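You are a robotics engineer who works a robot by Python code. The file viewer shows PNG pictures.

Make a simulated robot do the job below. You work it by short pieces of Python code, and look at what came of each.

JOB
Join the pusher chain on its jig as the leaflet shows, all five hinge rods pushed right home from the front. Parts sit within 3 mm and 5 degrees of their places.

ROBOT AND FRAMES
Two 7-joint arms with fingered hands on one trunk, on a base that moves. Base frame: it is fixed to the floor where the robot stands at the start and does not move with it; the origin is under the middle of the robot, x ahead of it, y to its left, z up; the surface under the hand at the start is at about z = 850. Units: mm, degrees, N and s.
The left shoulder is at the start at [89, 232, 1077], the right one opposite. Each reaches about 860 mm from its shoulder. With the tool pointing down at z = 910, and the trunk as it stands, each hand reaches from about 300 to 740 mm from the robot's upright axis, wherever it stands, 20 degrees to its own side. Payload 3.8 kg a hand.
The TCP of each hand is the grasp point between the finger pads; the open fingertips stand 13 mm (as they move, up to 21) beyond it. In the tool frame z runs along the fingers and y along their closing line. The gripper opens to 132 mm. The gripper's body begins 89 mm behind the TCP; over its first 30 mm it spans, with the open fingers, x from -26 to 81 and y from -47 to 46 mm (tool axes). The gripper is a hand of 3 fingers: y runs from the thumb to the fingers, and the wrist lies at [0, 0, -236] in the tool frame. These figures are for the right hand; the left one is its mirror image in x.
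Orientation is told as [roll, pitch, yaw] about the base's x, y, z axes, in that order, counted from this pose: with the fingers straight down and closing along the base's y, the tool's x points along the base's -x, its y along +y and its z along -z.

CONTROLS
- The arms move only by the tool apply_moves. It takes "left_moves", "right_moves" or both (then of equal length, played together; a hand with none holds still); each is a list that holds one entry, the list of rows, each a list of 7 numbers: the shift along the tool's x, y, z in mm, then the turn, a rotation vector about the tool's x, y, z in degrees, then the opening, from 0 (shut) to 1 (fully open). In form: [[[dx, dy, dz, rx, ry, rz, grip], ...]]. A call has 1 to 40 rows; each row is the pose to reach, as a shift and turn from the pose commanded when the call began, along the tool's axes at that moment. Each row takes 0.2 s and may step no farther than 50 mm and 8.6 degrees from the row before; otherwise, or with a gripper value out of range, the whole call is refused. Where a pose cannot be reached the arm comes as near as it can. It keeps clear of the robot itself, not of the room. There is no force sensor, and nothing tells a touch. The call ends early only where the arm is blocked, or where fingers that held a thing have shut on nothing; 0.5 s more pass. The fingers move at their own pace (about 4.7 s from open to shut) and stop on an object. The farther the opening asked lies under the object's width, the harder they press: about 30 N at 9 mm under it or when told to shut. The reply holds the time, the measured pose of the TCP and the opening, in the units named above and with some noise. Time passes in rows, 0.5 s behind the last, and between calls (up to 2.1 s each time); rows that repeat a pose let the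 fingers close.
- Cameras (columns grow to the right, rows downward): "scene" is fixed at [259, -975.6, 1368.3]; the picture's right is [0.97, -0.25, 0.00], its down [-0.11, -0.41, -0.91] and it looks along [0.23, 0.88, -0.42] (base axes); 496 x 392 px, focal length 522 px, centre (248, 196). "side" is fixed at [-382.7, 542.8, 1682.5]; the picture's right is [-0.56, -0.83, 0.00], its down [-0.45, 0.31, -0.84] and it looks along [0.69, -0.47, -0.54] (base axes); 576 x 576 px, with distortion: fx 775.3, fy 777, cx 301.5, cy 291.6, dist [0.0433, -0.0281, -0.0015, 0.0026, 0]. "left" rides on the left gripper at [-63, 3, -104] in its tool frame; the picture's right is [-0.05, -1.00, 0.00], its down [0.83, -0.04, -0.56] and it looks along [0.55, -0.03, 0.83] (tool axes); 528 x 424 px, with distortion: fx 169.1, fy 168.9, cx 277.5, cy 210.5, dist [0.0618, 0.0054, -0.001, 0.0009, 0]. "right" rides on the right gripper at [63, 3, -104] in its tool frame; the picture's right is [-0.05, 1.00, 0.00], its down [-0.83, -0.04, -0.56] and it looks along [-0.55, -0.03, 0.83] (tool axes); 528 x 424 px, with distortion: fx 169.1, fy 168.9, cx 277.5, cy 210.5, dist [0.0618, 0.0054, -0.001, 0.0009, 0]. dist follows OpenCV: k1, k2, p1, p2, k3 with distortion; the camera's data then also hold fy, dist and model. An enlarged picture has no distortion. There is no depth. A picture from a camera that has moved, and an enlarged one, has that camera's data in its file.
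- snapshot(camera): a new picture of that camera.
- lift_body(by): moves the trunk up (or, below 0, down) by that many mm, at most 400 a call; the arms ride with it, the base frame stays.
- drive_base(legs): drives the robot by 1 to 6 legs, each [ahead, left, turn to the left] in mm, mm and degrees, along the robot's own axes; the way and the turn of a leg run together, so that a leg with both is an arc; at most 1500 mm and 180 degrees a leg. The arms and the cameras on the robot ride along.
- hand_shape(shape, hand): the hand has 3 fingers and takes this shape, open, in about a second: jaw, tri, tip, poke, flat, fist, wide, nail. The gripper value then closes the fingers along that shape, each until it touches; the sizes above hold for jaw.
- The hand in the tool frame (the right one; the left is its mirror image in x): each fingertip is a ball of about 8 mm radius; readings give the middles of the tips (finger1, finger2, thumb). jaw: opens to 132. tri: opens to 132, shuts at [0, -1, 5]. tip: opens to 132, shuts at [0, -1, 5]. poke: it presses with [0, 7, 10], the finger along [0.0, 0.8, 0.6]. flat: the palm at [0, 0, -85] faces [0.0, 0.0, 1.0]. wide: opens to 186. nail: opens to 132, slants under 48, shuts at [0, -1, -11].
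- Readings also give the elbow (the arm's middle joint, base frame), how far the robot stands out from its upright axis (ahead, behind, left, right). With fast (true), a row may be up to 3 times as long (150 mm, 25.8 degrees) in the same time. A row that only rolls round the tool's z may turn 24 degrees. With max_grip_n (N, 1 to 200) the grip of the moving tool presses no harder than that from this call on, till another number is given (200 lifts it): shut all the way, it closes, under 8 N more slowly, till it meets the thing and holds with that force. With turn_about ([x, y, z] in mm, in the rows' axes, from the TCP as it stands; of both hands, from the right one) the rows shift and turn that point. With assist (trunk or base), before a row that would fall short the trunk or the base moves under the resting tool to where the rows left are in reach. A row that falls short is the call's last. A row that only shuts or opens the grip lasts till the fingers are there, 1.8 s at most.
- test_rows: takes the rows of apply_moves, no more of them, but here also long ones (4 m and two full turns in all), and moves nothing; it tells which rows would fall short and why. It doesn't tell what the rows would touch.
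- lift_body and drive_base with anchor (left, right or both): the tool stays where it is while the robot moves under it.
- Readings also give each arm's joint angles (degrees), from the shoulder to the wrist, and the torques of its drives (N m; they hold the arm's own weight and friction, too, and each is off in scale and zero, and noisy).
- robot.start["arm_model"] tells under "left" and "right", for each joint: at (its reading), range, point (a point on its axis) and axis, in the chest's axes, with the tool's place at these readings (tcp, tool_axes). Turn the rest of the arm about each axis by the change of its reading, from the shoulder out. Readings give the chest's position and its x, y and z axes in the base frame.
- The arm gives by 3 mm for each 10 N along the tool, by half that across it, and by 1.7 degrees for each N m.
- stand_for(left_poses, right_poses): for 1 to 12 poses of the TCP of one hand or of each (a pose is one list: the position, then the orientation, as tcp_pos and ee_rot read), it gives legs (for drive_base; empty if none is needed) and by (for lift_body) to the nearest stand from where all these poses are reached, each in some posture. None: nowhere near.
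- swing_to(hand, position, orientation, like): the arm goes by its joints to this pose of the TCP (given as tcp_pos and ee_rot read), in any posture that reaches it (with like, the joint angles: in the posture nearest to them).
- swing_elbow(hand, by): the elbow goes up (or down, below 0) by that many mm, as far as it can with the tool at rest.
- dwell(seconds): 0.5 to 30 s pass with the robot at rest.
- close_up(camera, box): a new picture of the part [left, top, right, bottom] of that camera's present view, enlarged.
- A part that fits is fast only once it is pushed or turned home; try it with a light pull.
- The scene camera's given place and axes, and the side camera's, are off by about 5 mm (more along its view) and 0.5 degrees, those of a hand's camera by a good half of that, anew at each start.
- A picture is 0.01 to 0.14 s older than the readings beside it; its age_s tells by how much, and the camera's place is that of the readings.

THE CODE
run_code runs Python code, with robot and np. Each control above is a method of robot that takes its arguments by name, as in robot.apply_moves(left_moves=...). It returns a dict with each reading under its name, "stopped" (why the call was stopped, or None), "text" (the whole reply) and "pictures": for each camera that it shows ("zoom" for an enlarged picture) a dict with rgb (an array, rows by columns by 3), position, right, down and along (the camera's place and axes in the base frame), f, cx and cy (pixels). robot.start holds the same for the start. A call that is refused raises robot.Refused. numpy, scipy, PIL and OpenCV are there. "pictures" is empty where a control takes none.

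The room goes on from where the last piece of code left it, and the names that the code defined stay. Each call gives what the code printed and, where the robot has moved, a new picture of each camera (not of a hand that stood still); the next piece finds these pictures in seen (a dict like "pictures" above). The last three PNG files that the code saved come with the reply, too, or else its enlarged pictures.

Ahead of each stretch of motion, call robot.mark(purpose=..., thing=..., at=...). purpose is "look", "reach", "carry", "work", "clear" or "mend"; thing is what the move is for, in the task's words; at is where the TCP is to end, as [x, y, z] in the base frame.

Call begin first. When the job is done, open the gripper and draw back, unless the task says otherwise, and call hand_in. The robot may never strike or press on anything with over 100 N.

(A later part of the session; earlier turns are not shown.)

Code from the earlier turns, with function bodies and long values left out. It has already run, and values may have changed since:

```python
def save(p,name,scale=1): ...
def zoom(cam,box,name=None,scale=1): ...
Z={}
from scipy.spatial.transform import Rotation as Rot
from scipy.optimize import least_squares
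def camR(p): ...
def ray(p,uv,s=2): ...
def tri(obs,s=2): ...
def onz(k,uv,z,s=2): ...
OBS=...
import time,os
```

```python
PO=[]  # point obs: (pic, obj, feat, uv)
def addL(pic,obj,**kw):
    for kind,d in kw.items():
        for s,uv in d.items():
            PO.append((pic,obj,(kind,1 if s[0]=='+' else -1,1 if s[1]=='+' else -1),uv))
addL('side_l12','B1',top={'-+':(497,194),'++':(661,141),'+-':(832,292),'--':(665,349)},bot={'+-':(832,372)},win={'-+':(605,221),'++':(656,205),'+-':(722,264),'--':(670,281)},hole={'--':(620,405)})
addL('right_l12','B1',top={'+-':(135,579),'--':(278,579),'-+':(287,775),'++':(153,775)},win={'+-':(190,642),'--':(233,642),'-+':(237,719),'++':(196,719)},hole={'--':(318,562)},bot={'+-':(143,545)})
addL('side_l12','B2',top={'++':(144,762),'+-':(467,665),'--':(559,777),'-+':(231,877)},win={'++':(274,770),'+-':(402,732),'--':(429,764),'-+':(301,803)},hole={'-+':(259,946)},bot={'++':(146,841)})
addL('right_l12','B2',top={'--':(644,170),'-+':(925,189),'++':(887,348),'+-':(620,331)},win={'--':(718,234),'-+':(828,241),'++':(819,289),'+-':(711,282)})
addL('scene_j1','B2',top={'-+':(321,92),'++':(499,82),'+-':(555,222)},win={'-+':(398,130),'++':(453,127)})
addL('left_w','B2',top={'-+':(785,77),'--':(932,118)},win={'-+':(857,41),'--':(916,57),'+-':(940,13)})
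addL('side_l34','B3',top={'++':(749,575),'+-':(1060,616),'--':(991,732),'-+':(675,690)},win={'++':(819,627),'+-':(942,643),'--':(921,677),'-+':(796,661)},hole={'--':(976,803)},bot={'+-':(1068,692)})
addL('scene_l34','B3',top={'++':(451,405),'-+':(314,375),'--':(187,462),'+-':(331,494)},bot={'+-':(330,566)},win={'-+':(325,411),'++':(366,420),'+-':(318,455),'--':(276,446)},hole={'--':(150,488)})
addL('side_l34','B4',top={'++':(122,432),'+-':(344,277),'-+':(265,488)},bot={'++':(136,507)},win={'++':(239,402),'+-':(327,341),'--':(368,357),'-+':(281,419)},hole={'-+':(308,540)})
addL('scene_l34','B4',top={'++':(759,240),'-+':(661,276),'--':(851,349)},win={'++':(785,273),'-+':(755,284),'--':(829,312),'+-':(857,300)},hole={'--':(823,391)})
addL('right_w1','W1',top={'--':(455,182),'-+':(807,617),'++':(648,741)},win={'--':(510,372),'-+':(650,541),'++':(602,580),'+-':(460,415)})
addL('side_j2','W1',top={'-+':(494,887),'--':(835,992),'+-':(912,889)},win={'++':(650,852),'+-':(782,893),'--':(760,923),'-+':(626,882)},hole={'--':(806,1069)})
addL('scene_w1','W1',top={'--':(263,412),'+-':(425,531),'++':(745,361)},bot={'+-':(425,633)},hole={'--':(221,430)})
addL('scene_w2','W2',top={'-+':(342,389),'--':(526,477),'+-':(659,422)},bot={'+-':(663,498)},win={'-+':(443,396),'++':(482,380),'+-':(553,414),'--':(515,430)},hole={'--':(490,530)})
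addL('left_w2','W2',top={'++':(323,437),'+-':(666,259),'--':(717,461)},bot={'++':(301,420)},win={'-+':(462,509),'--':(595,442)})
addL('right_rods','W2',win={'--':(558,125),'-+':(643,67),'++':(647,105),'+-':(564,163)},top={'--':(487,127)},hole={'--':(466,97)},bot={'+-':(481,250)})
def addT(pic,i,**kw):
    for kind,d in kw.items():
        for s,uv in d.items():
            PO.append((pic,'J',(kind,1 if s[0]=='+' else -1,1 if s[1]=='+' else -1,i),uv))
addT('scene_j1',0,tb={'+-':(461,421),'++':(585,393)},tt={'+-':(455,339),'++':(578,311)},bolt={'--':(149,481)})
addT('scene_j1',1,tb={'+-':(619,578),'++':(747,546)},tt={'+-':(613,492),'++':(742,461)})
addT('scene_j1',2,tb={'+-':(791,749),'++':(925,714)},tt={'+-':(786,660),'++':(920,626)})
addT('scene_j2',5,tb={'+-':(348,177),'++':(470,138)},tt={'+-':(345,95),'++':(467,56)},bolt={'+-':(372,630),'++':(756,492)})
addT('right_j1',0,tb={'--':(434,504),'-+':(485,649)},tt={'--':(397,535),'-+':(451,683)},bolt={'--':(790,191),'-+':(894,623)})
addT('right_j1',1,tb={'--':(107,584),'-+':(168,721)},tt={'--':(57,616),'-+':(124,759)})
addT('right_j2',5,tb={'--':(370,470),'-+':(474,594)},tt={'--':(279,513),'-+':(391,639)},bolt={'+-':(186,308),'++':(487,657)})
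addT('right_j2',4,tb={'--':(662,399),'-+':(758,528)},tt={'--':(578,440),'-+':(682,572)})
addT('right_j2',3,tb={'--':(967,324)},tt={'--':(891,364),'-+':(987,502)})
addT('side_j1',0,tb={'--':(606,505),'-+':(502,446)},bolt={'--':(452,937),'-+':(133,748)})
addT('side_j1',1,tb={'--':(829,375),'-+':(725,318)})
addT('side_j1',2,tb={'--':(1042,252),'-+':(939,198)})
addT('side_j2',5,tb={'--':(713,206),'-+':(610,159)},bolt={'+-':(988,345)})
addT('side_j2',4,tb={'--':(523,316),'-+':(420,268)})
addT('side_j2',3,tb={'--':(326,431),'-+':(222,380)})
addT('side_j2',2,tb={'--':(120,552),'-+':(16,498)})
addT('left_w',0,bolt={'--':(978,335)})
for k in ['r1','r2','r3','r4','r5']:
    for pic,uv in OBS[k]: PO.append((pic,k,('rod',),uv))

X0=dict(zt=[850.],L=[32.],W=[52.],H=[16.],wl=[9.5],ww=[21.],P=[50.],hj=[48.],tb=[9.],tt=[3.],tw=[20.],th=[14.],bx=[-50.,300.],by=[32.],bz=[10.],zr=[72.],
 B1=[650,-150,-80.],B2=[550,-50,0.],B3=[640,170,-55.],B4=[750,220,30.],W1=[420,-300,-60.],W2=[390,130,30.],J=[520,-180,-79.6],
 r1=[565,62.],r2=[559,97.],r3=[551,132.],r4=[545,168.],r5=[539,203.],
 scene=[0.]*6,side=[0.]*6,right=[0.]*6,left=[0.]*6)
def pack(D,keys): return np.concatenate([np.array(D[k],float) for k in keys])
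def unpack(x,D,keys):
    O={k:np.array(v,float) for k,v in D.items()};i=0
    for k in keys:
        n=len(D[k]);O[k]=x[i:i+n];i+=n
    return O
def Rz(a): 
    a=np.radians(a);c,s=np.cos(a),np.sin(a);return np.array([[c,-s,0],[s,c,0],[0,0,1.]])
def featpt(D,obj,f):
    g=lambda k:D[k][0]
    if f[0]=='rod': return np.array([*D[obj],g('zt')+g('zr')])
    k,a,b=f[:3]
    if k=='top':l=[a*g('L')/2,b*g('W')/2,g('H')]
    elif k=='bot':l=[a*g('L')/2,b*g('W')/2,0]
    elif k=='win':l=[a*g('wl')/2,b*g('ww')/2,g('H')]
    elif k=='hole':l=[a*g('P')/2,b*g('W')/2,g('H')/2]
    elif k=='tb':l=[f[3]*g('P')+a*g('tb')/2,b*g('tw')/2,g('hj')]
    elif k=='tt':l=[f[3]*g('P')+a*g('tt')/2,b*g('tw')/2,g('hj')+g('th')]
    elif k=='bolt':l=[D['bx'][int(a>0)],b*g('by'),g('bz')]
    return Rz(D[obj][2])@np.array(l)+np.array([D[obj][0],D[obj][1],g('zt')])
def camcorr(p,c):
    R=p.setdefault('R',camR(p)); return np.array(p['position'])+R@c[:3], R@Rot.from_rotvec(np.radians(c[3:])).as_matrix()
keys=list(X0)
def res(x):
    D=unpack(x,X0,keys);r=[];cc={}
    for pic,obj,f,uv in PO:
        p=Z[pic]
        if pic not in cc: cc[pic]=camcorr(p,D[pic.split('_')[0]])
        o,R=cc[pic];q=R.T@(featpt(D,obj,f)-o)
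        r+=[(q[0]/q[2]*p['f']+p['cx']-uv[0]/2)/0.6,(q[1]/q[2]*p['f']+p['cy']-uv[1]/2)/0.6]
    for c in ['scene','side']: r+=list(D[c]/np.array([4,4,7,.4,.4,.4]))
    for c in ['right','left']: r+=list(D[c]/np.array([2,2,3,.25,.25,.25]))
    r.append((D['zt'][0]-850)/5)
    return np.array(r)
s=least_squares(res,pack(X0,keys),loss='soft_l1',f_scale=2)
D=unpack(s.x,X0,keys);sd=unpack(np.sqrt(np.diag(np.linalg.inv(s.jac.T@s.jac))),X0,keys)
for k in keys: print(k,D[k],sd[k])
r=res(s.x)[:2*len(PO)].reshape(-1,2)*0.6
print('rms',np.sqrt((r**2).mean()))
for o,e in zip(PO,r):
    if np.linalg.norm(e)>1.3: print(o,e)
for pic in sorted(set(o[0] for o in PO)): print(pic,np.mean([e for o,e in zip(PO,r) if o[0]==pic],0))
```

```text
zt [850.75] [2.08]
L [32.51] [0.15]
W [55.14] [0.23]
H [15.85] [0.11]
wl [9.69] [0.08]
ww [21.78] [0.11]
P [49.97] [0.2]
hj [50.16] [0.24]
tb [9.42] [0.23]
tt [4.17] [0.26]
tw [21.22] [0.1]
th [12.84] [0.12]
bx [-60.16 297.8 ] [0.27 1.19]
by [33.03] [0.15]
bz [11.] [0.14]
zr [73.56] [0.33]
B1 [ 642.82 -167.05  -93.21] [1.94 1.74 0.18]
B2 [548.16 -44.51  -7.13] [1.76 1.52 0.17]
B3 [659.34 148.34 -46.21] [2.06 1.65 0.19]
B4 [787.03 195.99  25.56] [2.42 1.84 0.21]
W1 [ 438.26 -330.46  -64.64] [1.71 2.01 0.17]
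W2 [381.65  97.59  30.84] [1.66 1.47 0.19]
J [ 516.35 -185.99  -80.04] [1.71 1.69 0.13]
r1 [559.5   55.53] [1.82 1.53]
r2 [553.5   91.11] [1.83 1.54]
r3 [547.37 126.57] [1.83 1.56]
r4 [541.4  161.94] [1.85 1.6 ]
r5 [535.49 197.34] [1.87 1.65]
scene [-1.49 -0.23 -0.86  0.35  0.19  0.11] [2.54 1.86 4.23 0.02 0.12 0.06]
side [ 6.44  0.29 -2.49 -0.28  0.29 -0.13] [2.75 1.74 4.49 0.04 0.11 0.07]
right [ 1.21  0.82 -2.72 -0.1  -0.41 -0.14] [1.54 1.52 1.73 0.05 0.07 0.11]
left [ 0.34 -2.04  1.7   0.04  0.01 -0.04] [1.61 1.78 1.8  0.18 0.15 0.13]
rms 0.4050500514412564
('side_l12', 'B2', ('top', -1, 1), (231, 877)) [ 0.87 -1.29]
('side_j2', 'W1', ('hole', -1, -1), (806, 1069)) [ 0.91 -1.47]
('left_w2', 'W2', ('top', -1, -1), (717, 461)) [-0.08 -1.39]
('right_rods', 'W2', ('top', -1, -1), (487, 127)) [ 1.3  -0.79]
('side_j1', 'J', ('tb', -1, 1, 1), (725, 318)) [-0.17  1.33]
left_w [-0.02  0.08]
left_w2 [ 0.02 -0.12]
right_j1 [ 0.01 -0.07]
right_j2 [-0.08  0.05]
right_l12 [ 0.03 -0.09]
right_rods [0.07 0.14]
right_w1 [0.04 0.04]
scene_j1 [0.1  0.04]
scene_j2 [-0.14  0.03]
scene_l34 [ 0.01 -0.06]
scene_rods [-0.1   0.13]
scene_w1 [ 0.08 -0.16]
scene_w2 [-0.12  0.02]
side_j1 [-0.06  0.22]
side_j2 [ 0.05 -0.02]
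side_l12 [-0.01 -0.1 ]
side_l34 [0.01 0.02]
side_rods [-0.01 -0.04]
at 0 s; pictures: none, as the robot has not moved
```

```python
def cray(k,uv,s=2):
    p=Z[k];o,R=camcorr(p,D[k.split('_')[0]]);d=R@np.array([(uv[0]/s-p['cx'])/p['f'],(uv[1]/s-p['cy'])/p['f'],1.]);return o,d/np.linalg.norm(d)
def conz(k,uv,z,s=2):
    o,d=cray(k,uv,s);return o+d*(z-o[2])/d[2]
def ctri(obs,s=2):
    A=np.zeros((3,3));b=np.zeros(3);rs=[]
    for k,uv in obs:
        o,d=cray(k,uv,s);P=np.eye(3)-np.outer(d,d);A+=P;b+=P@o;rs.append((o,P))
    X=np.linalg.solve(A,b);return X,[round(float(np.linalg.norm(P@(X-o))),2) for o,P in rs]
Z['scene_full']=robot.start['pictures']['scene'];Z['side_full']=robot.start['pictures']['side']
print('table corner',conz('left_w',(50,792),850),conz('left_w',(1050,688),850),conz('scene_full',(226,391),850,1))
print('leaflet BL',conz('side_rods',(712,228),850),'BR',conz('side_jig',(352,180),850))
print('leaflet TL',ctri([('scene_full',(385,85)),('side_full',(131,157))],1))
print('back corner',conz('scene_l34',(920,160),850))
AM=robot.start['arm_model']
def fk(hand,q,chest=None,full=False):
    m=AM[hand];R=np.eye(3);t=np.zeros(3);pts=[]
    for i in range(7):
        a=np.array(m['axis'][i]);a=a/np.linalg.norm(a);p=np.array(m['point'][i])
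        pts.append(R@p+t)
        Ri=Rot.from_rotvec(a*np.radians(q[i]-m['at'][i])).as_matrix()
        t=t+R@(p-Ri@p);R=R@Ri
    T=R@np.array(m['tcp'])+t;RT=R@np.array(m['tool_axes']).T
    if chest is not None:
        cp,cR=chest;T=cp+cR@T;RT=cR@RT;pts=[cp+cR@p for p in pts]
    return (T,RT,np.array(pts)) if full else (T,RT)
S=robot.start
chest0=(np.array(S['chest position']),np.array(S['chest axes']).T)
for h in ['left','right']:
    print(*fk(h,S[h+'_joint angles'],chest0,True),sep='\n')
print(robot.stand_for(right_poses=[[643,-167,866,0,0,-93]]))
print(robot.stand_for(right_poses=[[787,196,866,0,0,25]])['text'])
print(robot.stand_for(left_poses=[[787,196,866,0,0,25]])['text'])
print(robot.stand_for(right_poses=[[659,148,866,0,0,-46]])['text'])
print(robot.stand_for(right_poses=[[382,98,866,0,0,31]])['text'])
print(robot.stand_for(right_poses=[[535,197,925,0,0,-80],[535,197,980,0,0,-80]])['text'])
```

```text
table corner [258.12 205.09 850.  ] [ 340.45 -281.67  850.  ] [ 361.97 -467.04  850.  ]
leaflet BL [694.68  25.52 850.  ] BR [ 759.24 -389.5   850.  ]
leaflet TL (array([ 844.08,   55.01, 1118.93]), [5.71, 5.71])
back corner [864.36 307.22 850.  ]
[ 380.11  220.77 1119.61]
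[[-1.  0.  0.]
 [ 0.  1.  0.]
 [-0.  0. -1.]]
[[  61.38  174.4  1053.76]
 [  89.37  233.   1077.2 ]
 [ 140.52  306.97 1112.76]
 [ 274.46  461.18 1213.19]
 [ 321.76  394.13 1269.93]
 [ 380.03  220.56 1355.97]
 [ 380.07  220.61 1300.99]]
[ 493.79 -114.55 1080.54]
[[-1.  0.  0.]
 [ 0.  1.  0.]
 [-0.  0. -1.]]
[[  61.38 -173.4  1053.76]
 [  90.24 -232.6  1074.38]
 [ 171.86 -275.91 1102.89]
 [ 371.47 -351.66 1181.78]
 [ 427.45 -285.26 1230.73]
 [ 493.76 -114.57 1316.85]
 [ 493.72 -114.59 1261.93]]
{'stopped': None, 'text': 'legs: [[0.0, 0.0, 15.0]]\nby: 0.0', 'legs': [[0.0, 0.0, 15.0]], 'by': 0.0, 'pictures': {}}
legs: [[75.0, -75.0, 0.0], [0.0, 0.0, 90.0]]
by: 0.0
legs: [[150.0, -150.0, 0.0], [0.0, 0.0, -30.0]]
by: 0.0
legs: [[0.0, 150.0, 0.0], [0.0, 0.0, 30.0]]
by: 0.0
legs: []
by: -100.0
legs: [[0.0, 150.0, 0.0], [0.0, 0.0, 15.0]]
by: 0.0
at 0 s; pictures: scene, side
```

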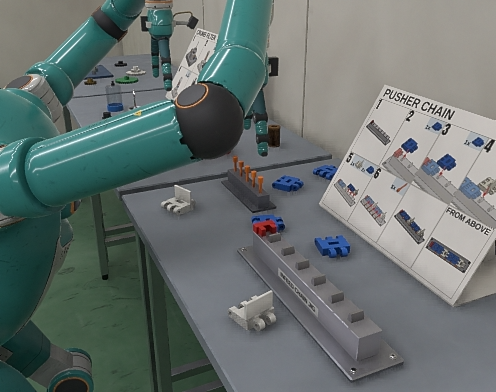

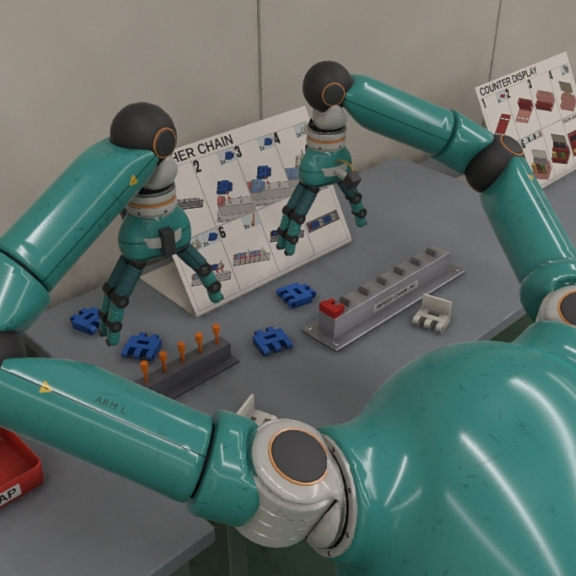

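```python
lib=r'''
import numpy as np, cv2
from scipy.ndimage import map_coordinates, gaussian_filter, gaussian_filter1d, binary_dilation
from scipy.spatial.transform import Rotation as Rot
from scipy.optimize import least_squares
from PIL import Image
def seg(a,b,n,m=0.08):
    a=np.array(a,float);b=np.array(b,float);t=np.linspace(m,1-m,n)[:,None]
    d=(b-a)/np.linalg.norm(b-a);return np.hstack([a+(b-a)*t,np.tile(d,(n,1))])
def arcY(c,r,a0,a1,n):
    a=np.radians(np.linspace(a0,a1,n));return np.c_[c[0]+r*np.cos(a),np.full(n,c[1]),c[2]+r*np.sin(a),-np.sin(a),np.zeros(n),np.cos(a)]
def knuckles(G):
    W=G['W'];return [(-1,-W/2,-G['k1']),(-1,-G['k2'],G['k2']),(-1,G['k1'],W/2),(1,-G['k4'],-G['k3']),(1,G['k3'],G['k4'])]
def link_samples(G,cam):
    L,W,H,P=G['L']/2,G['W']/2,G['H'],G['P']/2;a,b=G['wl']/2,G['ww']/2;S=[]
    for s in(-1,1):
        S+=[seg((-L,s*W,H),(L,s*W,H),12),seg((s*L,-W,H),(s*L,W,H),20,.03),seg((-L,s*W,0),(L,s*W,0),8),seg((L,s*W,0),(L,s*W,H),5,.15)]
        S+=[seg((-a,s*b,H),(a,s*b,H),5,.2),seg((s*a,-b,H),(s*a,b,H),10)]
    for sx,y0,y1 in knuckles(G):
        mid=0 if sx>0 else 180
        for y in(y0,y1):
            S+=[arcY((sx*P,y,H/2),G['kr'],mid-100,mid+100,13),arcY((sx*P,y,H/2),G['hr'],0,330,12)]
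        v=np.array([cam[0]-sx*P,cam[2]-H/2]);dist=np.linalg.norm(v);a0=np.arctan2(v[1],v[0]);da=np.arccos(G['kr']/dist)
        for aa in(a0+da,a0-da):
            x=sx*P+G['kr']*np.cos(aa);z=H/2+G['kr']*np.sin(aa);S.append(seg((x,y0,z),(x,y1,z),4,.2))
    return np.vstack(S)
def link_prims(G,white):
    L,W,H,P=G['L']/2,G['W']/2,G['H'],G['P']/2
    pr=[('box',(-L,-W,0),(L,W,H))]
    for sx,y0,y1 in knuckles(G):
        pr.append(('cy',(sx*P,H/2),G['kr'],y0,y1));pr.append(('box',(min(sx*P,sx*L),y0,1),(max(sx*P,sx*L),y1,H-1)))
    if white: pr.append(('box',(7.5,-W-.3,H-.5),(13,W+.3,H+31)))
    return pr
def jig_samples(G,cam):
    S=[];b,t,w,wt,h,h1=G['tb']/2,G['tt']/2,G['tw']/2,G['twt']/2,G['th'],G['th1']
    for i in range(6):
        x=i*G['P']
        for s in(-1,1):
            S+=[seg((x+s*b,-w,0),(x+s*b,w,0),7),seg((x+s*t,-wt,h),(x+s*t,wt,h),7),seg((x-t,s*wt,h),(x+t,s*wt,h),2,.3)]
            for q in(-1,1):
                S+=[seg((x+s*b,q*w,0),(x+s*b,q*w,h1),2,.3),seg((x+s*b,q*w,h1),(x+s*t,q*wt,h),4,.15)]
    c=G['ch'];y=G['bw']/2;x1=G['bx1'];x0=G['bx0']
    for s in(-1,1):
        S+=[seg((x0+16,s*(y-c),0),(x1,s*(y-c),0),40,.01)]
        if s*cam[1]>y-cam[2]*.3: S+=[seg((x0+16,s*y,-c),(x1,s*y,-c),40,.01)]
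        else: S+=[seg((x0+16,s*y,-c),(x1,s*y,-c),40,.01)]
    S+=[seg((x1,-y,0),(x1,y,0),10)]
    return np.vstack(S)
def jig_prims(G):
    y=G['bw']/2;c=G['ch']
    pr=[('box',(G['bx0'],-y,-44),(G['bx1'],y,-c)),('box',(G['bx0'],-y+c,-44),(G['bx1'],y-c,0)),('box',(G['bx0'],-y,0),(G['bx0']+26,y,15))]
    for i in range(6):
        x=i*G['P'];w=G['tw']/2
        pr+=[('box',(x-G['tb']/2,-w,0),(x+G['tb']/2,w,G['th1'])),('box',(x-G['tt']/2,-w,0),(x+G['tt']/2,w,G['th'])),('box',(x-(G['tt']+G['tb'])/4,-w,0),(x+(G['tt']+G['tb'])/4,w,(G['th']+G['th1'])/2))]
    return pr
def occluded(P,cam,prims,e=0.06):
    d=cam-P;d=d/np.linalg.norm(d,axis=1)[:,None];d=np.where(abs(d)<1e-9,1e-9,d);occ=np.zeros(len(P),bool)
    for pr in prims:
        if pr[0]=='box':
            t1=(np.array(pr[1])+e-P)/d;t2=(np.array(pr[2])-e-P)/d
            lo=np.minimum(t1,t2).max(1);hi=np.maximum(t1,t2).min(1)
        else:
            _,c,r,y0,y1=pr;r=r-e;q=P[:,[0,2]]-np.array(c);dd=d[:,[0,2]]
            A=(dd**2).sum(1);B=(q*dd).sum(1);C=(q**2).sum(1)-r*r;disc=B*B-A*C;sq=np.sqrt(np.maximum(disc,0))
            t1=(y0+e-P[:,1])/d[:,1];t2=(y1-e-P[:,1])/d[:,1]
            lo=np.maximum((-B-sq)/A,np.minimum(t1,t2));hi=np.where(disc>0,np.minimum((-B+sq)/A,np.maximum(t1,t2)),-1e9)
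        occ|=(hi>lo)&(hi>0)
    return occ
def proj(p,o,R,X):
    q=(np.atleast_2d(X)-o)@R;return np.c_[q[:,0]/q[:,2]*p['f']+p['cx'],q[:,1]/q[:,2]*p['f']+p['cy']]
def prep(p):
    if 'sm' not in p:
        im=np.asarray(p['rgb']).astype(np.float32);p['sm']=gaussian_filter(im,(.6,.6,0))
        r,g,b=gaussian_filter(im,(1.2,1.2,0)).transpose(2,0,1)
        p['teal']=binary_dilation((g>r*1.35+4)&(g>b*.82),iterations=4)
    return p['sm']
def find_edges(p,uv,n,r,thr=2.0):
    im=prep(p);h,w=im.shape[:2];s=np.arange(-r-1.5,r+1.51,.5);t=np.c_[-n[:,1],n[:,0]];pr=0
    for k in(-1.5,0,1.5):
        xy=uv[:,None,:]+s[None,:,None]*n[:,None,:]+k*t[:,None,:]-.5
        pr=pr+np.stack([map_coordinates(im[...,c],[xy[...,1],xy[...,0]],order=1,mode='nearest') for c in range(3)],-1)/3
    g=np.linalg.norm(pr[:,2:]-pr[:,:-2],axis=2);s=s[1:-1]
    pk=(g[:,1:-1]>=g[:,:-2])&(g[:,1:-1]>g[:,2:])
    sc=np.where(pk,g[:,1:-1]*np.exp(-.5*(s[1:-1]/(.7*r))**2),0);i=sc.argmax(1)+1;k=np.arange(len(uv))
    a,b,c=g[k,i-1],g[k,i],g[k,i+1];off=s[i]+.5*.5*(a-c)/np.minimum(a-2*b+c,-1e-6)
    ins=(uv[:,0]>r+2)&(uv[:,0]<w-r-2)&(uv[:,1]>r+2)&(uv[:,1]<h-r-2)
    ok=ins&(sc.max(1)>0)&(b>thr)
    ok&=~p['teal'][np.clip(uv[:,1].astype(int),0,h-1),np.clip(uv[:,0].astype(int),0,w-1)]
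    return uv+off[:,None]*n,ok,b
'''
open('lib1.py','w').write(lib);exec(lib)
G=dict(L=32.5,W=55.1,H=16.,P=50.,wl=9.7,ww=21.8,k1=17.,k2=5.2,k3=6.,k4=16.3,kr=8.,hr=3.1,tb=9.4,tt=4.2,tw=21.2,twt=21.2,th=12.85,th1=5.,ch=.9,bw=39.,bx0=-47.,bx1=284.)
# world state: object poses
OBJ={k:(np.array([D[k][0],D[k][1],D['zt'][0]]),Rz(D[k][2])) for k in['B1','B2','B3','B4','W1','W2']}
OBJ['J']=(np.array([D['J'][0],D['J'][1],D['zt'][0]+D['hj'][0]]),Rz(D['J'][2]))
toJ=lambda X:OBJ['J'][1].T@(np.array(X)-OBJ['J'][0])
print(toJ(ctri([('scene_j2',(422,326)),('side_j2',(897,150)),('right_j2',(106,466))])[0]),toJ(ctri([('scene_j2',(644,250)),('side_j2',(714,63)),('right_j2',(307,688))])[0]),toJ(ctri([('scene_j1',(253,287)),('side_j1',(440,657))])[0]))
def samples(k,G,cam): return jig_samples(G,cam) if k=='J' else link_samples(G,cam)
def prims(k,G): return jig_prims(G) if k=='J' else link_prims(G,k[0]=='W')
def visible(k,o,OBJ,G):
    t,R=OBJ[k];S=samples(k,G,R.T@(o-t));X=S[:,:3]@R.T+t;T=S[:,3:]@R.T;v=np.ones(len(X),bool)
    for j,(tj,Rj) in OBJ.items():
        v&=~occluded((X-tj)@Rj,Rj.T@(o-tj),prims(j,G),0.06 if j==k else -0.7)
    return X,T,v
def match(p,o,R,k,OBJ,G,r,thr=2.5):
    X,T,v=visible(k,o,OBJ,G);v&=((X-o)@R)[:,2]>10
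    uv=proj(p,o,R,X);t=proj(p,o,R,X+T*.1)-uv;t/=np.linalg.norm(t,axis=1)[:,None]+1e-12;n=np.c_[-t[:,1],t[:,0]]
    h,w=p['rgb'].shape[:2];v&=(uv[:,0]>0)&(uv[:,0]<w)&(uv[:,1]>0)&(uv[:,1]<h)
    idx=np.where(v)[0]
    if len(idx)==0: return idx,np.zeros((0,2)),np.zeros((0,2)),np.zeros(0)
    e,ok,b=find_edges(p,uv[idx],n[idx],r,thr)
    return idx[ok],e[ok],n[idx][ok],np.clip(b[ok]/8,0.3,1)
def overlay(p,o,R,OBJ,G,name,ks=None,s=2,gain=1.3):
    im=cv2.resize(np.clip(np.asarray(p['rgb'])*gain,0,255).astype(np.uint8),None,fx=s,fy=s,interpolation=cv2.INTER_CUBIC)
    for k in ks or OBJ:
        X,T,v=visible(k,o,OBJ,G);v&=((X-o)@R)[:,2]>10
        for u in proj(p,o,R,X[v]) if v.any() else []:
            if abs(u).max()<3000: cv2.circle(im,(int((u[0]*s-.5)*16),int((u[1]*s-.5)*16)),20,(255,255,0) if k!='J' else (0,255,0),-1,cv2.LINE_AA,4)
    Image.fromarray(im).save(name)
for n,k in zip('abc',['right_l12','scene_j1','right_j2']):
    overlay(Z[k],*camcorr(Z[k],D[k.split('_')[0]]),OBJ,G,n+'.png')
```

```text
[284.3  -19.34  -1.4 ] [284.42  19.04  -0.91] [-49.65 -19.4   -1.47]
at 0 s; pictures: a.png, b.png, c.png
```

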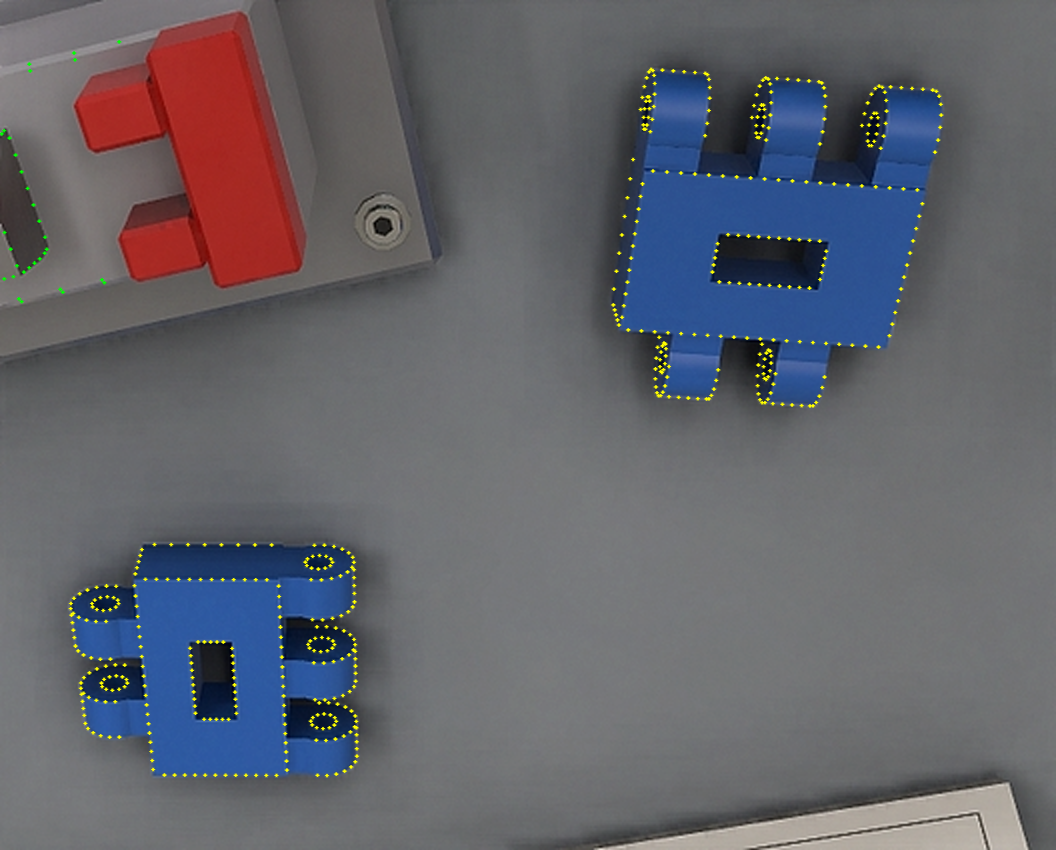

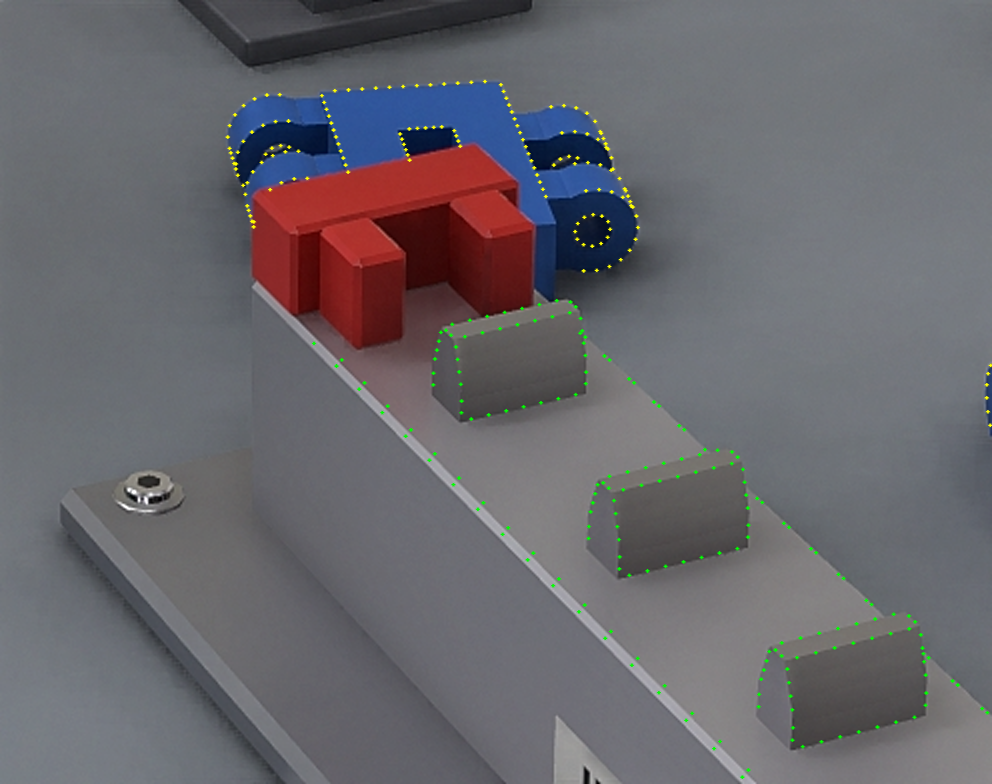

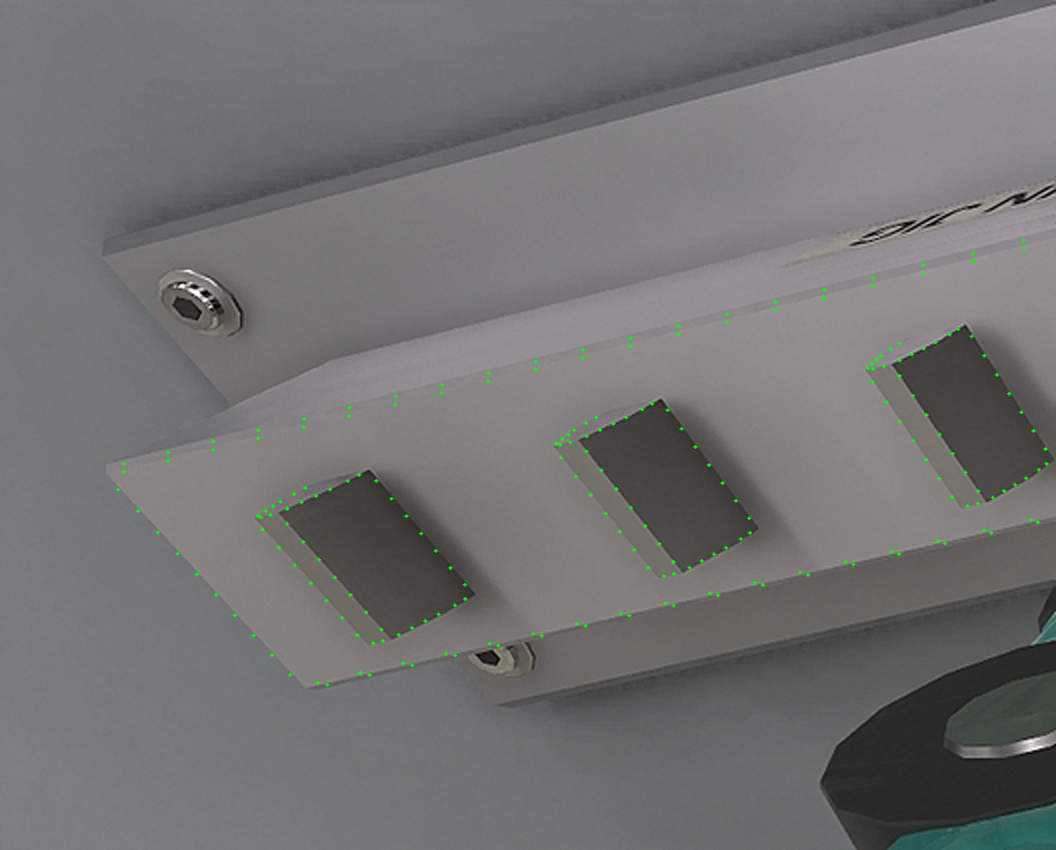

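```python
G.update(bx0=-49.5,ch=1.2)
pics=['right_l12','right_j1','right_j2','right_w1','right_rods','right_jig','scene_j1','scene_j2','scene_w1','scene_w2','scene_l34','scene_jig','side_j1','side_j2','side_l12','side_l34','left_w2','left_w']
gk=['L','W','H','wl','ww','k1','k2','k3','k4','kr','hr','tb','tt','tw','twt','th','th1','ch','bw','bx1']
E0={**{k:[G[k]] for k in gk},**{k:D[k] for k in['zt','hj','B1','B2','B3','B4','W1','W2','J','scene','side','right','left']}}
ek=list(E0)
def mk(E):
    g=dict(G);g.update({k:E[k][0] for k in gk})
    O={k:(np.array([E[k][0],E[k][1],E['zt'][0]+(E['hj'][0] if k=='J' else 0)]),Rz(E[k][2])) for k in['B1','B2','B3','B4','W1','W2','J']}
    return g,O
E=unpack(pack(E0,ek),E0,ek)
t0=time.time()
for r in(2.5,1.5):
    g,O=mk(E);M=[]
    for pic in pics:
        o,R=camcorr(Z[pic],E[pic.split('_')[0]])
        for k in O:
            idx,e,n,w=match(Z[pic],o,R,k,O,g,r)
            if len(idx)>10:
                cam=O[k][1].T@(o-O[k][0]);S0=samples(k,g,cam)[idx,:3]
                dS=np.stack([(samples(k,{**g,q:g[q]+.01},cam)[idx,:3]-S0)/.01 for q in gk],-1)
                M.append((pic,k,S0,dS,e,n,w))
    g0=np.array([g[q] for q in gk])
    def res2(x):
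        E=unpack(x,E0,ek);g,O=mk(E);rr=[];dg=np.array([g[q] for q in gk])-g0
        for pic,k,S0,dS,e,n,w in M:
            o,R=camcorr(Z[pic],E[pic.split('_')[0]])
            X=(S0+dS@dg)@O[k][1].T+O[k][0]
            rr.append(((proj(Z[pic],o,R,X)-e)*n).sum(1)*w/0.4)
        for c in ['scene','side']: rr.append(E[c]/np.array([4,4,7,.4,.4,.4]))
        for c in ['right','left']: rr.append(E[c]/np.array([2,2,3,.25,.25,.25]))
        rr.append((E['zt']-850)/5)
        return np.concatenate(rr)
    s=least_squares(res2,pack(E,ek),loss='soft_l1',f_scale=1,max_nfev=20,x_scale='jac')
    E=unpack(s.x,E0,ek);print(r,len(s.fun),np.median(abs(s.fun))*.4,time.time()-t0)
for k in ek: print(k,E[k])
```

```text
2.5 7452 0.12689474153520783 8.920201301574707
1.5 7435 0.10611366321693827 13.042566061019897
L [32.7]
W [55.27]
H [16.1]
wl [9.85]
ww [21.88]
k1 [17.14]
k2 [5.26]
k3 [5.94]
k4 [16.46]
kr [7.94]
hr [3.31]
tb [9.48]
tt [4.12]
tw [21.46]
twt [21.46]
th [13.03]
th1 [5.92]
ch [1.01]
bw [40.07]
bx1 [284.1]
zt [850.44]
hj [50.1]
B1 [ 643.59 -166.84  -93.18]
B2 [548.95 -44.19  -7.17]
B3 [660.45 148.84 -46.21]
B4 [788.27 196.57  25.66]
W1 [ 438.78 -330.22  -64.8 ]
W2 [382.56  97.91  30.85]
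J [ 516.99 -185.73  -80.07]
scene [-1.59 -0.02 -0.81  0.37  0.23  0.11]
side [ 6.09 -0.03 -3.61 -0.28  0.28 -0.12]
right [ 1.68  0.94 -2.43 -0.15 -0.44 -0.13]
left [ 0.84 -1.83  2.3   0.22 -0.03 -0.12]
at 0 s; pictures: none, as the robot has not moved
```

```python
G,OBJ=mk(E);CC={c:E[c].copy() for c in['scene','side','right','left']}
for c in CC: D[c]=CC[c]
R0=np.diag([-1.,1,-1])
def rpy2R(r): return Rot.from_euler('xyz',r,degrees=True).as_matrix()@R0
def R2rpy(R): return Rot.from_matrix(R@R0).as_euler('xyz',degrees=True)
def rv(R): return np.degrees(Rot.from_matrix(R).as_rotvec())
def Rv(v): return Rot.from_rotvec(np.radians(v)).as_matrix()
CMD={'right':(np.array([494.9,-115.1,1080.6]),R0.copy()),'left':(np.array([381.,220.1,1119.]),R0.copy())}
GRIP={'right':1.,'left':1.}
def plan(start,wps,g0,acc=0.34):
    # wps: dicts p,R,v(mm/row),b(blend mm),g(grip from this segment's start)
    P=[np.array(start[0],float)]+[np.array(w['p'],float) for w in wps];Rs=[start[1]]
    for w in wps: Rs.append(w.get('R',Rs[-1]))
    def at(i,t): return P[i]+(P[i+1]-P[i])*t,Rs[i]@Rv(rv(Rs[i].T@Rs[i+1])*t)
    def mix(A,B,t): return A[0]+(B[0]-A[0])*t,A[1]@Rv(rv(A[1].T@B[1])*t)
    n=len(wps);Ls=[max(np.linalg.norm(P[i+1]-P[i]),1e-6) for i in range(n)];dense=[];t0=0
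    for i in range(n):
        b=wps[i].get('b',0) if i<n-1 else 0;t1=1-min(b/Ls[i],.5)
        for t in np.linspace(t0,t1,40): dense.append((*at(i,t),i))
        t0=0
        if b>0:
            t0=min(b/Ls[i+1],.5);A,B,C=at(i,t1),at(i,1),at(i+1,t0)
            for t in np.linspace(0,1,30)[1:-1]: dense.append((*mix(mix(A,B,t),mix(B,C,t),t),i if t<.5 else i+1))
    ds=[];vm=[]
    for a,b in zip(dense[:-1],dense[1:]):
        dp=np.linalg.norm(b[0]-a[0]);da=np.linalg.norm(rv(a[1].T@b[1]));d=max(dp/40,da/7.8,1e-9);ds.append(d)
        vm.append(min(1,wps[b[2]].get('v',40)*d/max(dp,1e-12)))
    ds=np.array(ds);v=np.r_[0,np.minimum(vm[:-1],vm[1:]),0]
    for i in range(len(ds)): v[i+1]=min(v[i+1],np.sqrt(v[i]**2+2*acc*ds[i]))
    for i in range(len(ds))[::-1]: v[i]=min(v[i],np.sqrt(v[i+1]**2+2*acc*ds[i]))
    T=np.r_[0,np.cumsum(2*ds/(v[1:]+v[:-1]+1e-12))];N=max(1,int(np.ceil(T[-1])));out=[];g=g0
    for k in range(1,N+1):
        t=T[-1]*k/N;j=min(np.searchsorted(T,t)-1,len(ds)-1);p,R=mix(dense[j],dense[j+1],min(1,(t-T[j])/(T[j+1]-T[j])))
        for w in wps[:dense[j+1][2]+1]: g=w.get('g',g)
        out.append((p,R,g))
    return out
def torows(start,poses): return [[*map(float,start[1].T@(p-start[0])),*map(float,rv(start[1].T@R)),float(g)] for p,R,g in poses]
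LAST=dict(robot.start);LOG=[]
def show(r,hand):
    print('t',r['time'],'stopped',r['stopped']);print(' cmd',CMD[hand][0],R2rpy(CMD[hand][1]))
    for k in['tcp_pos','ee_rot','opening','fingertips','joint angles','joint torques','elbow']: print(' ',k,np.array(r[hand+'_'+k]).tolist())
    print('  chest',r['chest position'],'base',r['robot x, y, heading'])
def run(hand,poses,quiet=False,**kw):
    global LAST
    assert len(poses)<=40,len(poses)
    r=robot.apply_moves(**{hand+'_moves':[torows(CMD[hand],poses)]},**kw)
    CMD[hand]=(poses[-1][0],poses[-1][1]);GRIP[hand]=poses[-1][2];LAST=r;LOG.append((hand,CMD[hand],{k:v for k,v in r.items() if k!='pictures'}))
    if not quiet or r['stopped']: show(r,hand)
    known=set(robot.start)
    for k in r:
        if k not in known: print('  !!',k,r[k])
    return r
def go(hand,wps,hold=0,quiet=False,**kw):
    ps=plan(CMD[hand],wps,GRIP[hand]);return run(hand,ps+[ps[-1]]*hold,quiet,**kw)
def test(hand,wps):
    ps=plan(CMD[hand],wps,GRIP[hand]);n=len(ps)
    if n>40: ps=[ps[int(i)] for i in np.linspace(0,n-1,40)]
    print(n,robot.test_rows(**{hand+'_moves':[torows(CMD[hand],ps)]})['text'])
def ik(hand,q0,p,R,chest,it=30):
    rg=np.array(AM[hand]['range'])
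    def f(q):
        T,RT=fk(hand,q,chest);return np.r_[T-p,rv(R.T@RT)*4,(q-q0)*.02]
    s=least_squares(f,np.clip(q0,rg[:,0]+.01,rg[:,1]-.01),bounds=(rg[:,0],rg[:,1]),max_nfev=it)
    return s.x,np.linalg.norm(s.fun[:6])
def yawof(R): return np.degrees(np.arctan2(R[1,0],R[0,0]))
def tooth(i): return OBJ['J'][0]+OBJ['J'][1]@np.array([50.*i,0,0])
up=lambda z:np.array([0,0,z*1.])
for k in['B1','B2','W1','W2']:
    print(k);test('right',[dict(p=OBJ[k][0]+up(80),R=OBJ[k][1]@R0),dict(p=OBJ[k][0]+up(20))])
    q=np.array(S['right_joint angles'])
    for p,R,g in plan(CMD['right'],[dict(p=OBJ[k][0]+up(80),R=OBJ[k][1]@R0),dict(p=OBJ[k][0]+up(20))],1): q,e=ik('right',q,p,R,chest0)
    print(q,e)
p=zoom('left',[230,150,420,290],'a.png',2)
p=zoom('scene',[0,180,260,392],'b.png',2)
```

```text
B1

Python died in this piece (out of memory, or a crash in a library). The names are as they were before it; the robot is as its last call left it.
at 0 s; pictures: none, as the robot has not moved
```

```python
G,OBJ=mk(E);CC={c:E[c].copy() for c in['scene','side','right','left']}
for c in CC: D[c]=CC[c]
R0=np.diag([-1.,1,-1])
def rpy2R(r): return Rot.from_euler('xyz',r,degrees=True).as_matrix()@R0
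def R2rpy(R): return Rot.from_matrix(R@R0).as_euler('xyz',degrees=True)
def rv(R): return np.degrees(Rot.from_matrix(R).as_rotvec())
def Rv(v): return Rot.from_rotvec(np.radians(v)).as_matrix()
CMD={'right':(np.array([494.9,-115.1,1080.6]),R0.copy()),'left':(np.array([381.,220.1,1119.]),R0.copy())}
GRIP={'right':1.,'left':1.}
def plan(start,wps,g0,acc=0.34):
    # wps: dicts p,R,v(mm/row),b(blend mm),g(grip from this segment's start)
    P=[np.array(start[0],float)]+[np.array(w['p'],float) for w in wps];Rs=[start[1]]
    for w in wps: Rs.append(w.get('R',Rs[-1]))
    def at(i,t): return P[i]+(P[i+1]-P[i])*t,Rs[i]@Rv(rv(Rs[i].T@Rs[i+1])*t)
    def mix(A,B,t): return A[0]+(B[0]-A[0])*t,A[1]@Rv(rv(A[1].T@B[1])*t)
    n=len(wps);Ls=[max(np.linalg.norm(P[i+1]-P[i]),1e-6) for i in range(n)];dense=[];t0=0
    for i in range(n):
        b=wps[i].get('b',0) if i<n-1 else 0;t1=1-min(b/Ls[i],.5)
        for t in np.linspace(t0,t1,40): dense.append((*at(i,t),i))
        t0=0
        if b>0:
            t0=min(b/Ls[i+1],.5);A,B,C=at(i,t1),at(i,1),at(i+1,t0)
            for t in np.linspace(0,1,30)[1:-1]: dense.append((*mix(mix(A,B,t),mix(B,C,t),t),i if t<.5 else i+1))
    ds=[];vm=[]
    for a,b in zip(dense[:-1],dense[1:]):
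        dp=np.linalg.norm(b[0]-a[0]);da=np.linalg.norm(rv(a[1].T@b[1]));d=max(dp/40,da/7.8,1e-9);ds.append(d)
        vm.append(min(1,wps[b[2]].get('v',40)*d/max(dp,1e-12)))
    ds=np.array(ds);v=np.r_[0,np.minimum(vm[:-1],vm[1:]),0]
    for i in range(len(ds)): v[i+1]=min(v[i+1],np.sqrt(v[i]**2+2*acc*ds[i]))
    for i in range(len(ds))[::-1]: v[i]=min(v[i],np.sqrt(v[i+1]**2+2*acc*ds[i]))
    T=np.r_[0,np.cumsum(2*ds/(v[1:]+v[:-1]+1e-12))];N=max(1,int(np.ceil(T[-1])));out=[];g=g0
    assert N<300,N
    for k in range(1,N+1):
        t=T[-1]*k/N;j=min(np.searchsorted(T,t)-1,len(ds)-1);p,R=mix(dense[j],dense[j+1],min(1,(t-T[j])/(T[j+1]-T[j])))
        for w in wps[:dense[j+1][2]+1]: g=w.get('g',g)
        out.append((p,R,g))
    return out
def torows(start,poses): return [[*map(float,start[1].T@(p-start[0])),*map(float,rv(start[1].T@R)),float(g)] for p,R,g in poses]
LAST=dict(robot.start);LOG=[]
def show(r,hand):
    print('t',r['time'],'stopped',r['stopped']);print(' cmd',CMD[hand][0],R2rpy(CMD[hand][1]))
    for k in['tcp_pos','ee_rot','opening','fingertips','joint angles','joint torques','elbow']: print(' ',k,np.array(r[hand+'_'+k]).tolist())
    print('  chest',r['chest position'],'base',r['robot x, y, heading'])
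def run(hand,poses,quiet=False,**kw):
    global LAST
    assert len(poses)<=40,len(poses)
    r=robot.apply_moves(**{hand+'_moves':[torows(CMD[hand],poses)]},**kw)
    CMD[hand]=(poses[-1][0],poses[-1][1]);GRIP[hand]=poses[-1][2];LAST=r;LOG.append((hand,CMD[hand],{k:v for k,v in r.items() if k!='pictures'}))
    if not quiet or r['stopped']: show(r,hand)
    known=set(robot.start)
    for k in r:
        if k not in known: print('  !!',k,r[k])
    return r
def go(hand,wps,hold=0,quiet=False,**kw):
    ps=plan(CMD[hand],wps,GRIP[hand]);return run(hand,ps+[ps[-1]]*hold,quiet,**kw)
def test(hand,wps):
    ps=plan(CMD[hand],wps,GRIP[hand]);n=len(ps)
    if n>40: ps=[ps[int(i)] for i in np.linspace(0,n-1,40)]
    print(n,robot.test_rows(**{hand+'_moves':[torows(CMD[hand],ps)]})['text'])
def ik(hand,q0,p,R,chest,it=30):
    rg=np.array(AM[hand]['range'])
    def f(q):
        T,RT=fk(hand,q,chest);return np.r_[T-p,rv(R.T@RT)*4,(q-q0)*.02]
    s=least_squares(f,np.clip(q0,rg[:,0]+.01,rg[:,1]-.01),bounds=(rg[:,0],rg[:,1]),max_nfev=it)
    return s.x,np.linalg.norm(s.fun[:6])
def yawof(R): return np.degrees(np.arctan2(R[1,0],R[0,0]))
def tooth(i): return OBJ['J'][0]+OBJ['J'][1]@np.array([50.*i,0,0])
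up=lambda z:np.array([0,0,z*1.])
import resource;print(resource.getrusage(resource.RUSAGE_SELF).ru_maxrss/1e3,resource.getrlimit(resource.RLIMIT_AS))
p=zoom('left',[230,150,420,290],'a.png',2)
p=zoom('scene',[0,180,260,392],'b.png',2)
```

```text
170.724 (-1, -1)
at 0 s; pictures: a.png, b.png
```

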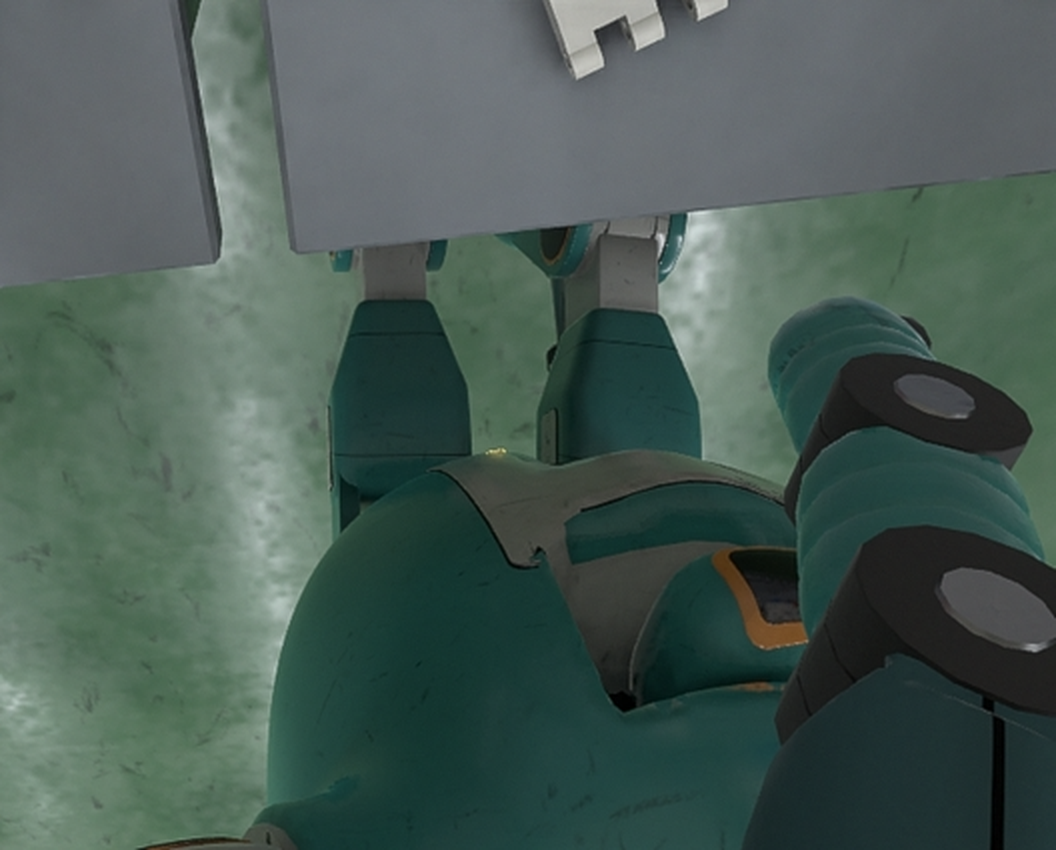

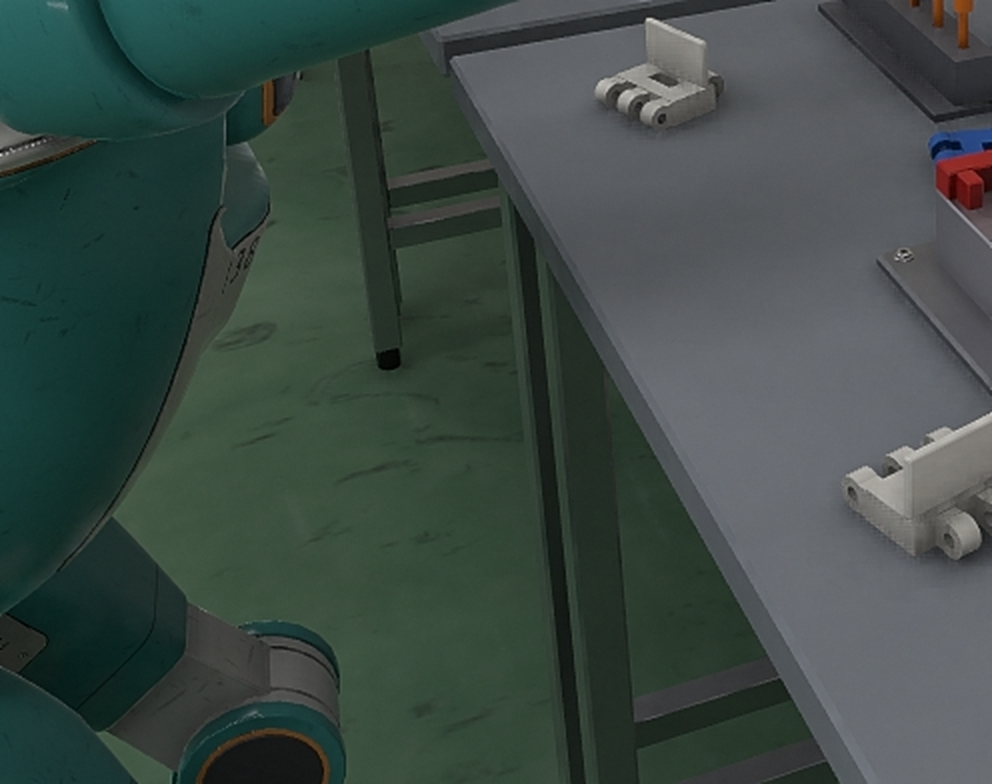

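```python
k='B1'
ps=plan(CMD['right'],[dict(p=OBJ[k][0]+up(80),R=OBJ[k][1]@R0),dict(p=OBJ[k][0]+up(20))],1.)
print(np.array(torows(CMD['right'],ps)),flush=True)
```

```text
Traceback (most recent call last):
  File "code18", line 3, in <module>
    ps=plan(CMD['right'],[dict(p=OBJ[k][0]+up(80),R=OBJ[k][1]@R0),dict(p=OBJ[k][0]+up(20))],1.)
  File "code17", line 33, in plan
    assert N<300,N
           ^^^^^
AssertionError: 26891945609844
at 0 s; pictures: none, as the robot has not moved
```

```python
def plan(start,wps,g0,acc=0.34):
    P=[np.array(start[0],float)]+[np.array(w['p'],float) for w in wps];Rs=[start[1]]
    for w in wps: Rs.append(w.get('R',Rs[-1]))
    def at(i,t): return P[i]+(P[i+1]-P[i])*t,Rs[i]@Rv(rv(Rs[i].T@Rs[i+1])*t)
    def mix(A,B,t): return A[0]+(B[0]-A[0])*t,A[1]@Rv(rv(A[1].T@B[1])*t)
    n=len(wps);Ls=[max(np.linalg.norm(P[i+1]-P[i]),1e-6) for i in range(n)];dense=[];t0=0
    for i in range(n):
        b=wps[i].get('b',0) if i<n-1 else 0;t1=1-min(b/Ls[i],.5)
        for t in np.linspace(t0,t1,40): dense.append((*at(i,t),i))
        t0=0
        if b>0:
            t0=min(b/Ls[i+1],.5);A,B,C=at(i,t1),at(i,1),at(i+1,t0)
            for t in np.linspace(0,1,30)[1:-1]: dense.append((*mix(mix(A,B,t),mix(B,C,t),t),i if t<.5 else i+1))
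    ds=[];vm=[]
    for a,b in zip(dense[:-1],dense[1:]):
        dp=np.linalg.norm(b[0]-a[0]);da=np.linalg.norm(rv(a[1].T@b[1]));d=max(dp/40,da/7.8,1e-9);ds.append(d)
        vm.append(min(1.,wps[b[2]].get('v',40)*d/max(dp,1e-12)))
    ds=np.array(ds);v=np.r_[0.,np.minimum(vm[:-1],vm[1:]),0.].astype(float)
    for i in range(len(ds)): v[i+1]=min(v[i+1],np.sqrt(v[i]**2+2*acc*ds[i]))
    for i in range(len(ds))[::-1]: v[i]=min(v[i],np.sqrt(v[i+1]**2+2*acc*ds[i]))
    T=np.r_[0,np.cumsum(2*ds/(v[1:]+v[:-1]+1e-12))];N=max(1,int(np.ceil(T[-1])));out=[];g=g0
    assert N<300,N
    for k in range(1,N+1):
        t=T[-1]*k/N;j=min(np.searchsorted(T,t)-1,len(ds)-1);p,R=mix(dense[j],dense[j+1],min(1,(t-T[j])/(T[j+1]-T[j])))
        for w in wps[:dense[j+1][2]+1]: g=w.get('g',g)
        out.append((p,R,g))
    return out
for k in['B1','B2','W1','W2']:
    wp=[dict(p=OBJ[k][0]+up(80),R=OBJ[k][1]@R0),dict(p=OBJ[k][0]+up(20))]
    print(k);test('right',wp)
    q=np.array(S['right_joint angles'])
    for p,R,g in plan(CMD['right'],wp,1): q,e=ik('right',q,p,R,chest0)
    print(q,e)
for i in [0,2,5]:
    print('T',i);test('right',[dict(p=tooth(i)+up(80),R=OBJ['J'][1]@R0),dict(p=tooth(i)+up(20))])
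```

```text
B1
17 every row is in reach
right fingertips at the last pose, as now bent (base frame): [[717.0, -159.0, 865.0], [716.0, -183.0, 865.0], [568.0, -162.0, 866.0]]
[113.43  48.7  -72.21  63.56  92.06 -93.28  43.29] 0.00012452702428544156
B2
9 every row is in reach
right fingertips at the last pose, as now bent (base frame): [[545.0, 31.0, 865.0], [569.0, 28.0, 865.0], [539.0, -118.0, 866.0]]
[113.18  42.86 -68.91  84.95  91.05 -95.08 -15.77] 0.0001106740007263142
W1
13 every row is in reach
right fingertips at the last pose, as now bent (base frame): [[499.0, -288.0, 865.0], [510.0, -309.0, 865.0], [370.0, -362.0, 866.0]]
[ 98.99  97.14 -67.39 119.47 100.27 -84.73  21.7 ] 0.00018331044424472207
W2
12 right hand would fall short: row 10, 11, 12 (row 10: the arm would meet the other arm; short by 28.0 mm and 0.0 degrees; the last pose is in reach with the trunk moved by -50.0 mm; with assist the robot looks for a place from which the rows are in reach)
right fingertips at the last pose, as now bent (base frame): [[334.0, 156.0, 865.0], [354.0, 168.0, 865.0], [420.0, 34.0, 866.0]]
[118.77  24.69 -70.3  100.31  92.6  -94.26 -19.43] 0.00011687340614145311
T 0
15 every row is in reach
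right fingertips at the last pose, as now bent (base frame): [[587.0, -161.0, 915.0], [591.0, -185.0, 915.0], [442.0, -198.0, 916.0]]
T 2
15 every row is in reach
right fingertips at the last pose, as now bent (base frame): [[604.0, -259.0, 915.0], [608.0, -283.0, 915.0], [459.0, -297.0, 916.0]]
T 5
15 every row is in reach
right fingertips at the last pose, as now bent (base frame): [[630.0, -407.0, 915.0], [634.0, -431.0, 915.0], [485.0, -445.0, 916.0]]
at 0 s; pictures: scene, side
```

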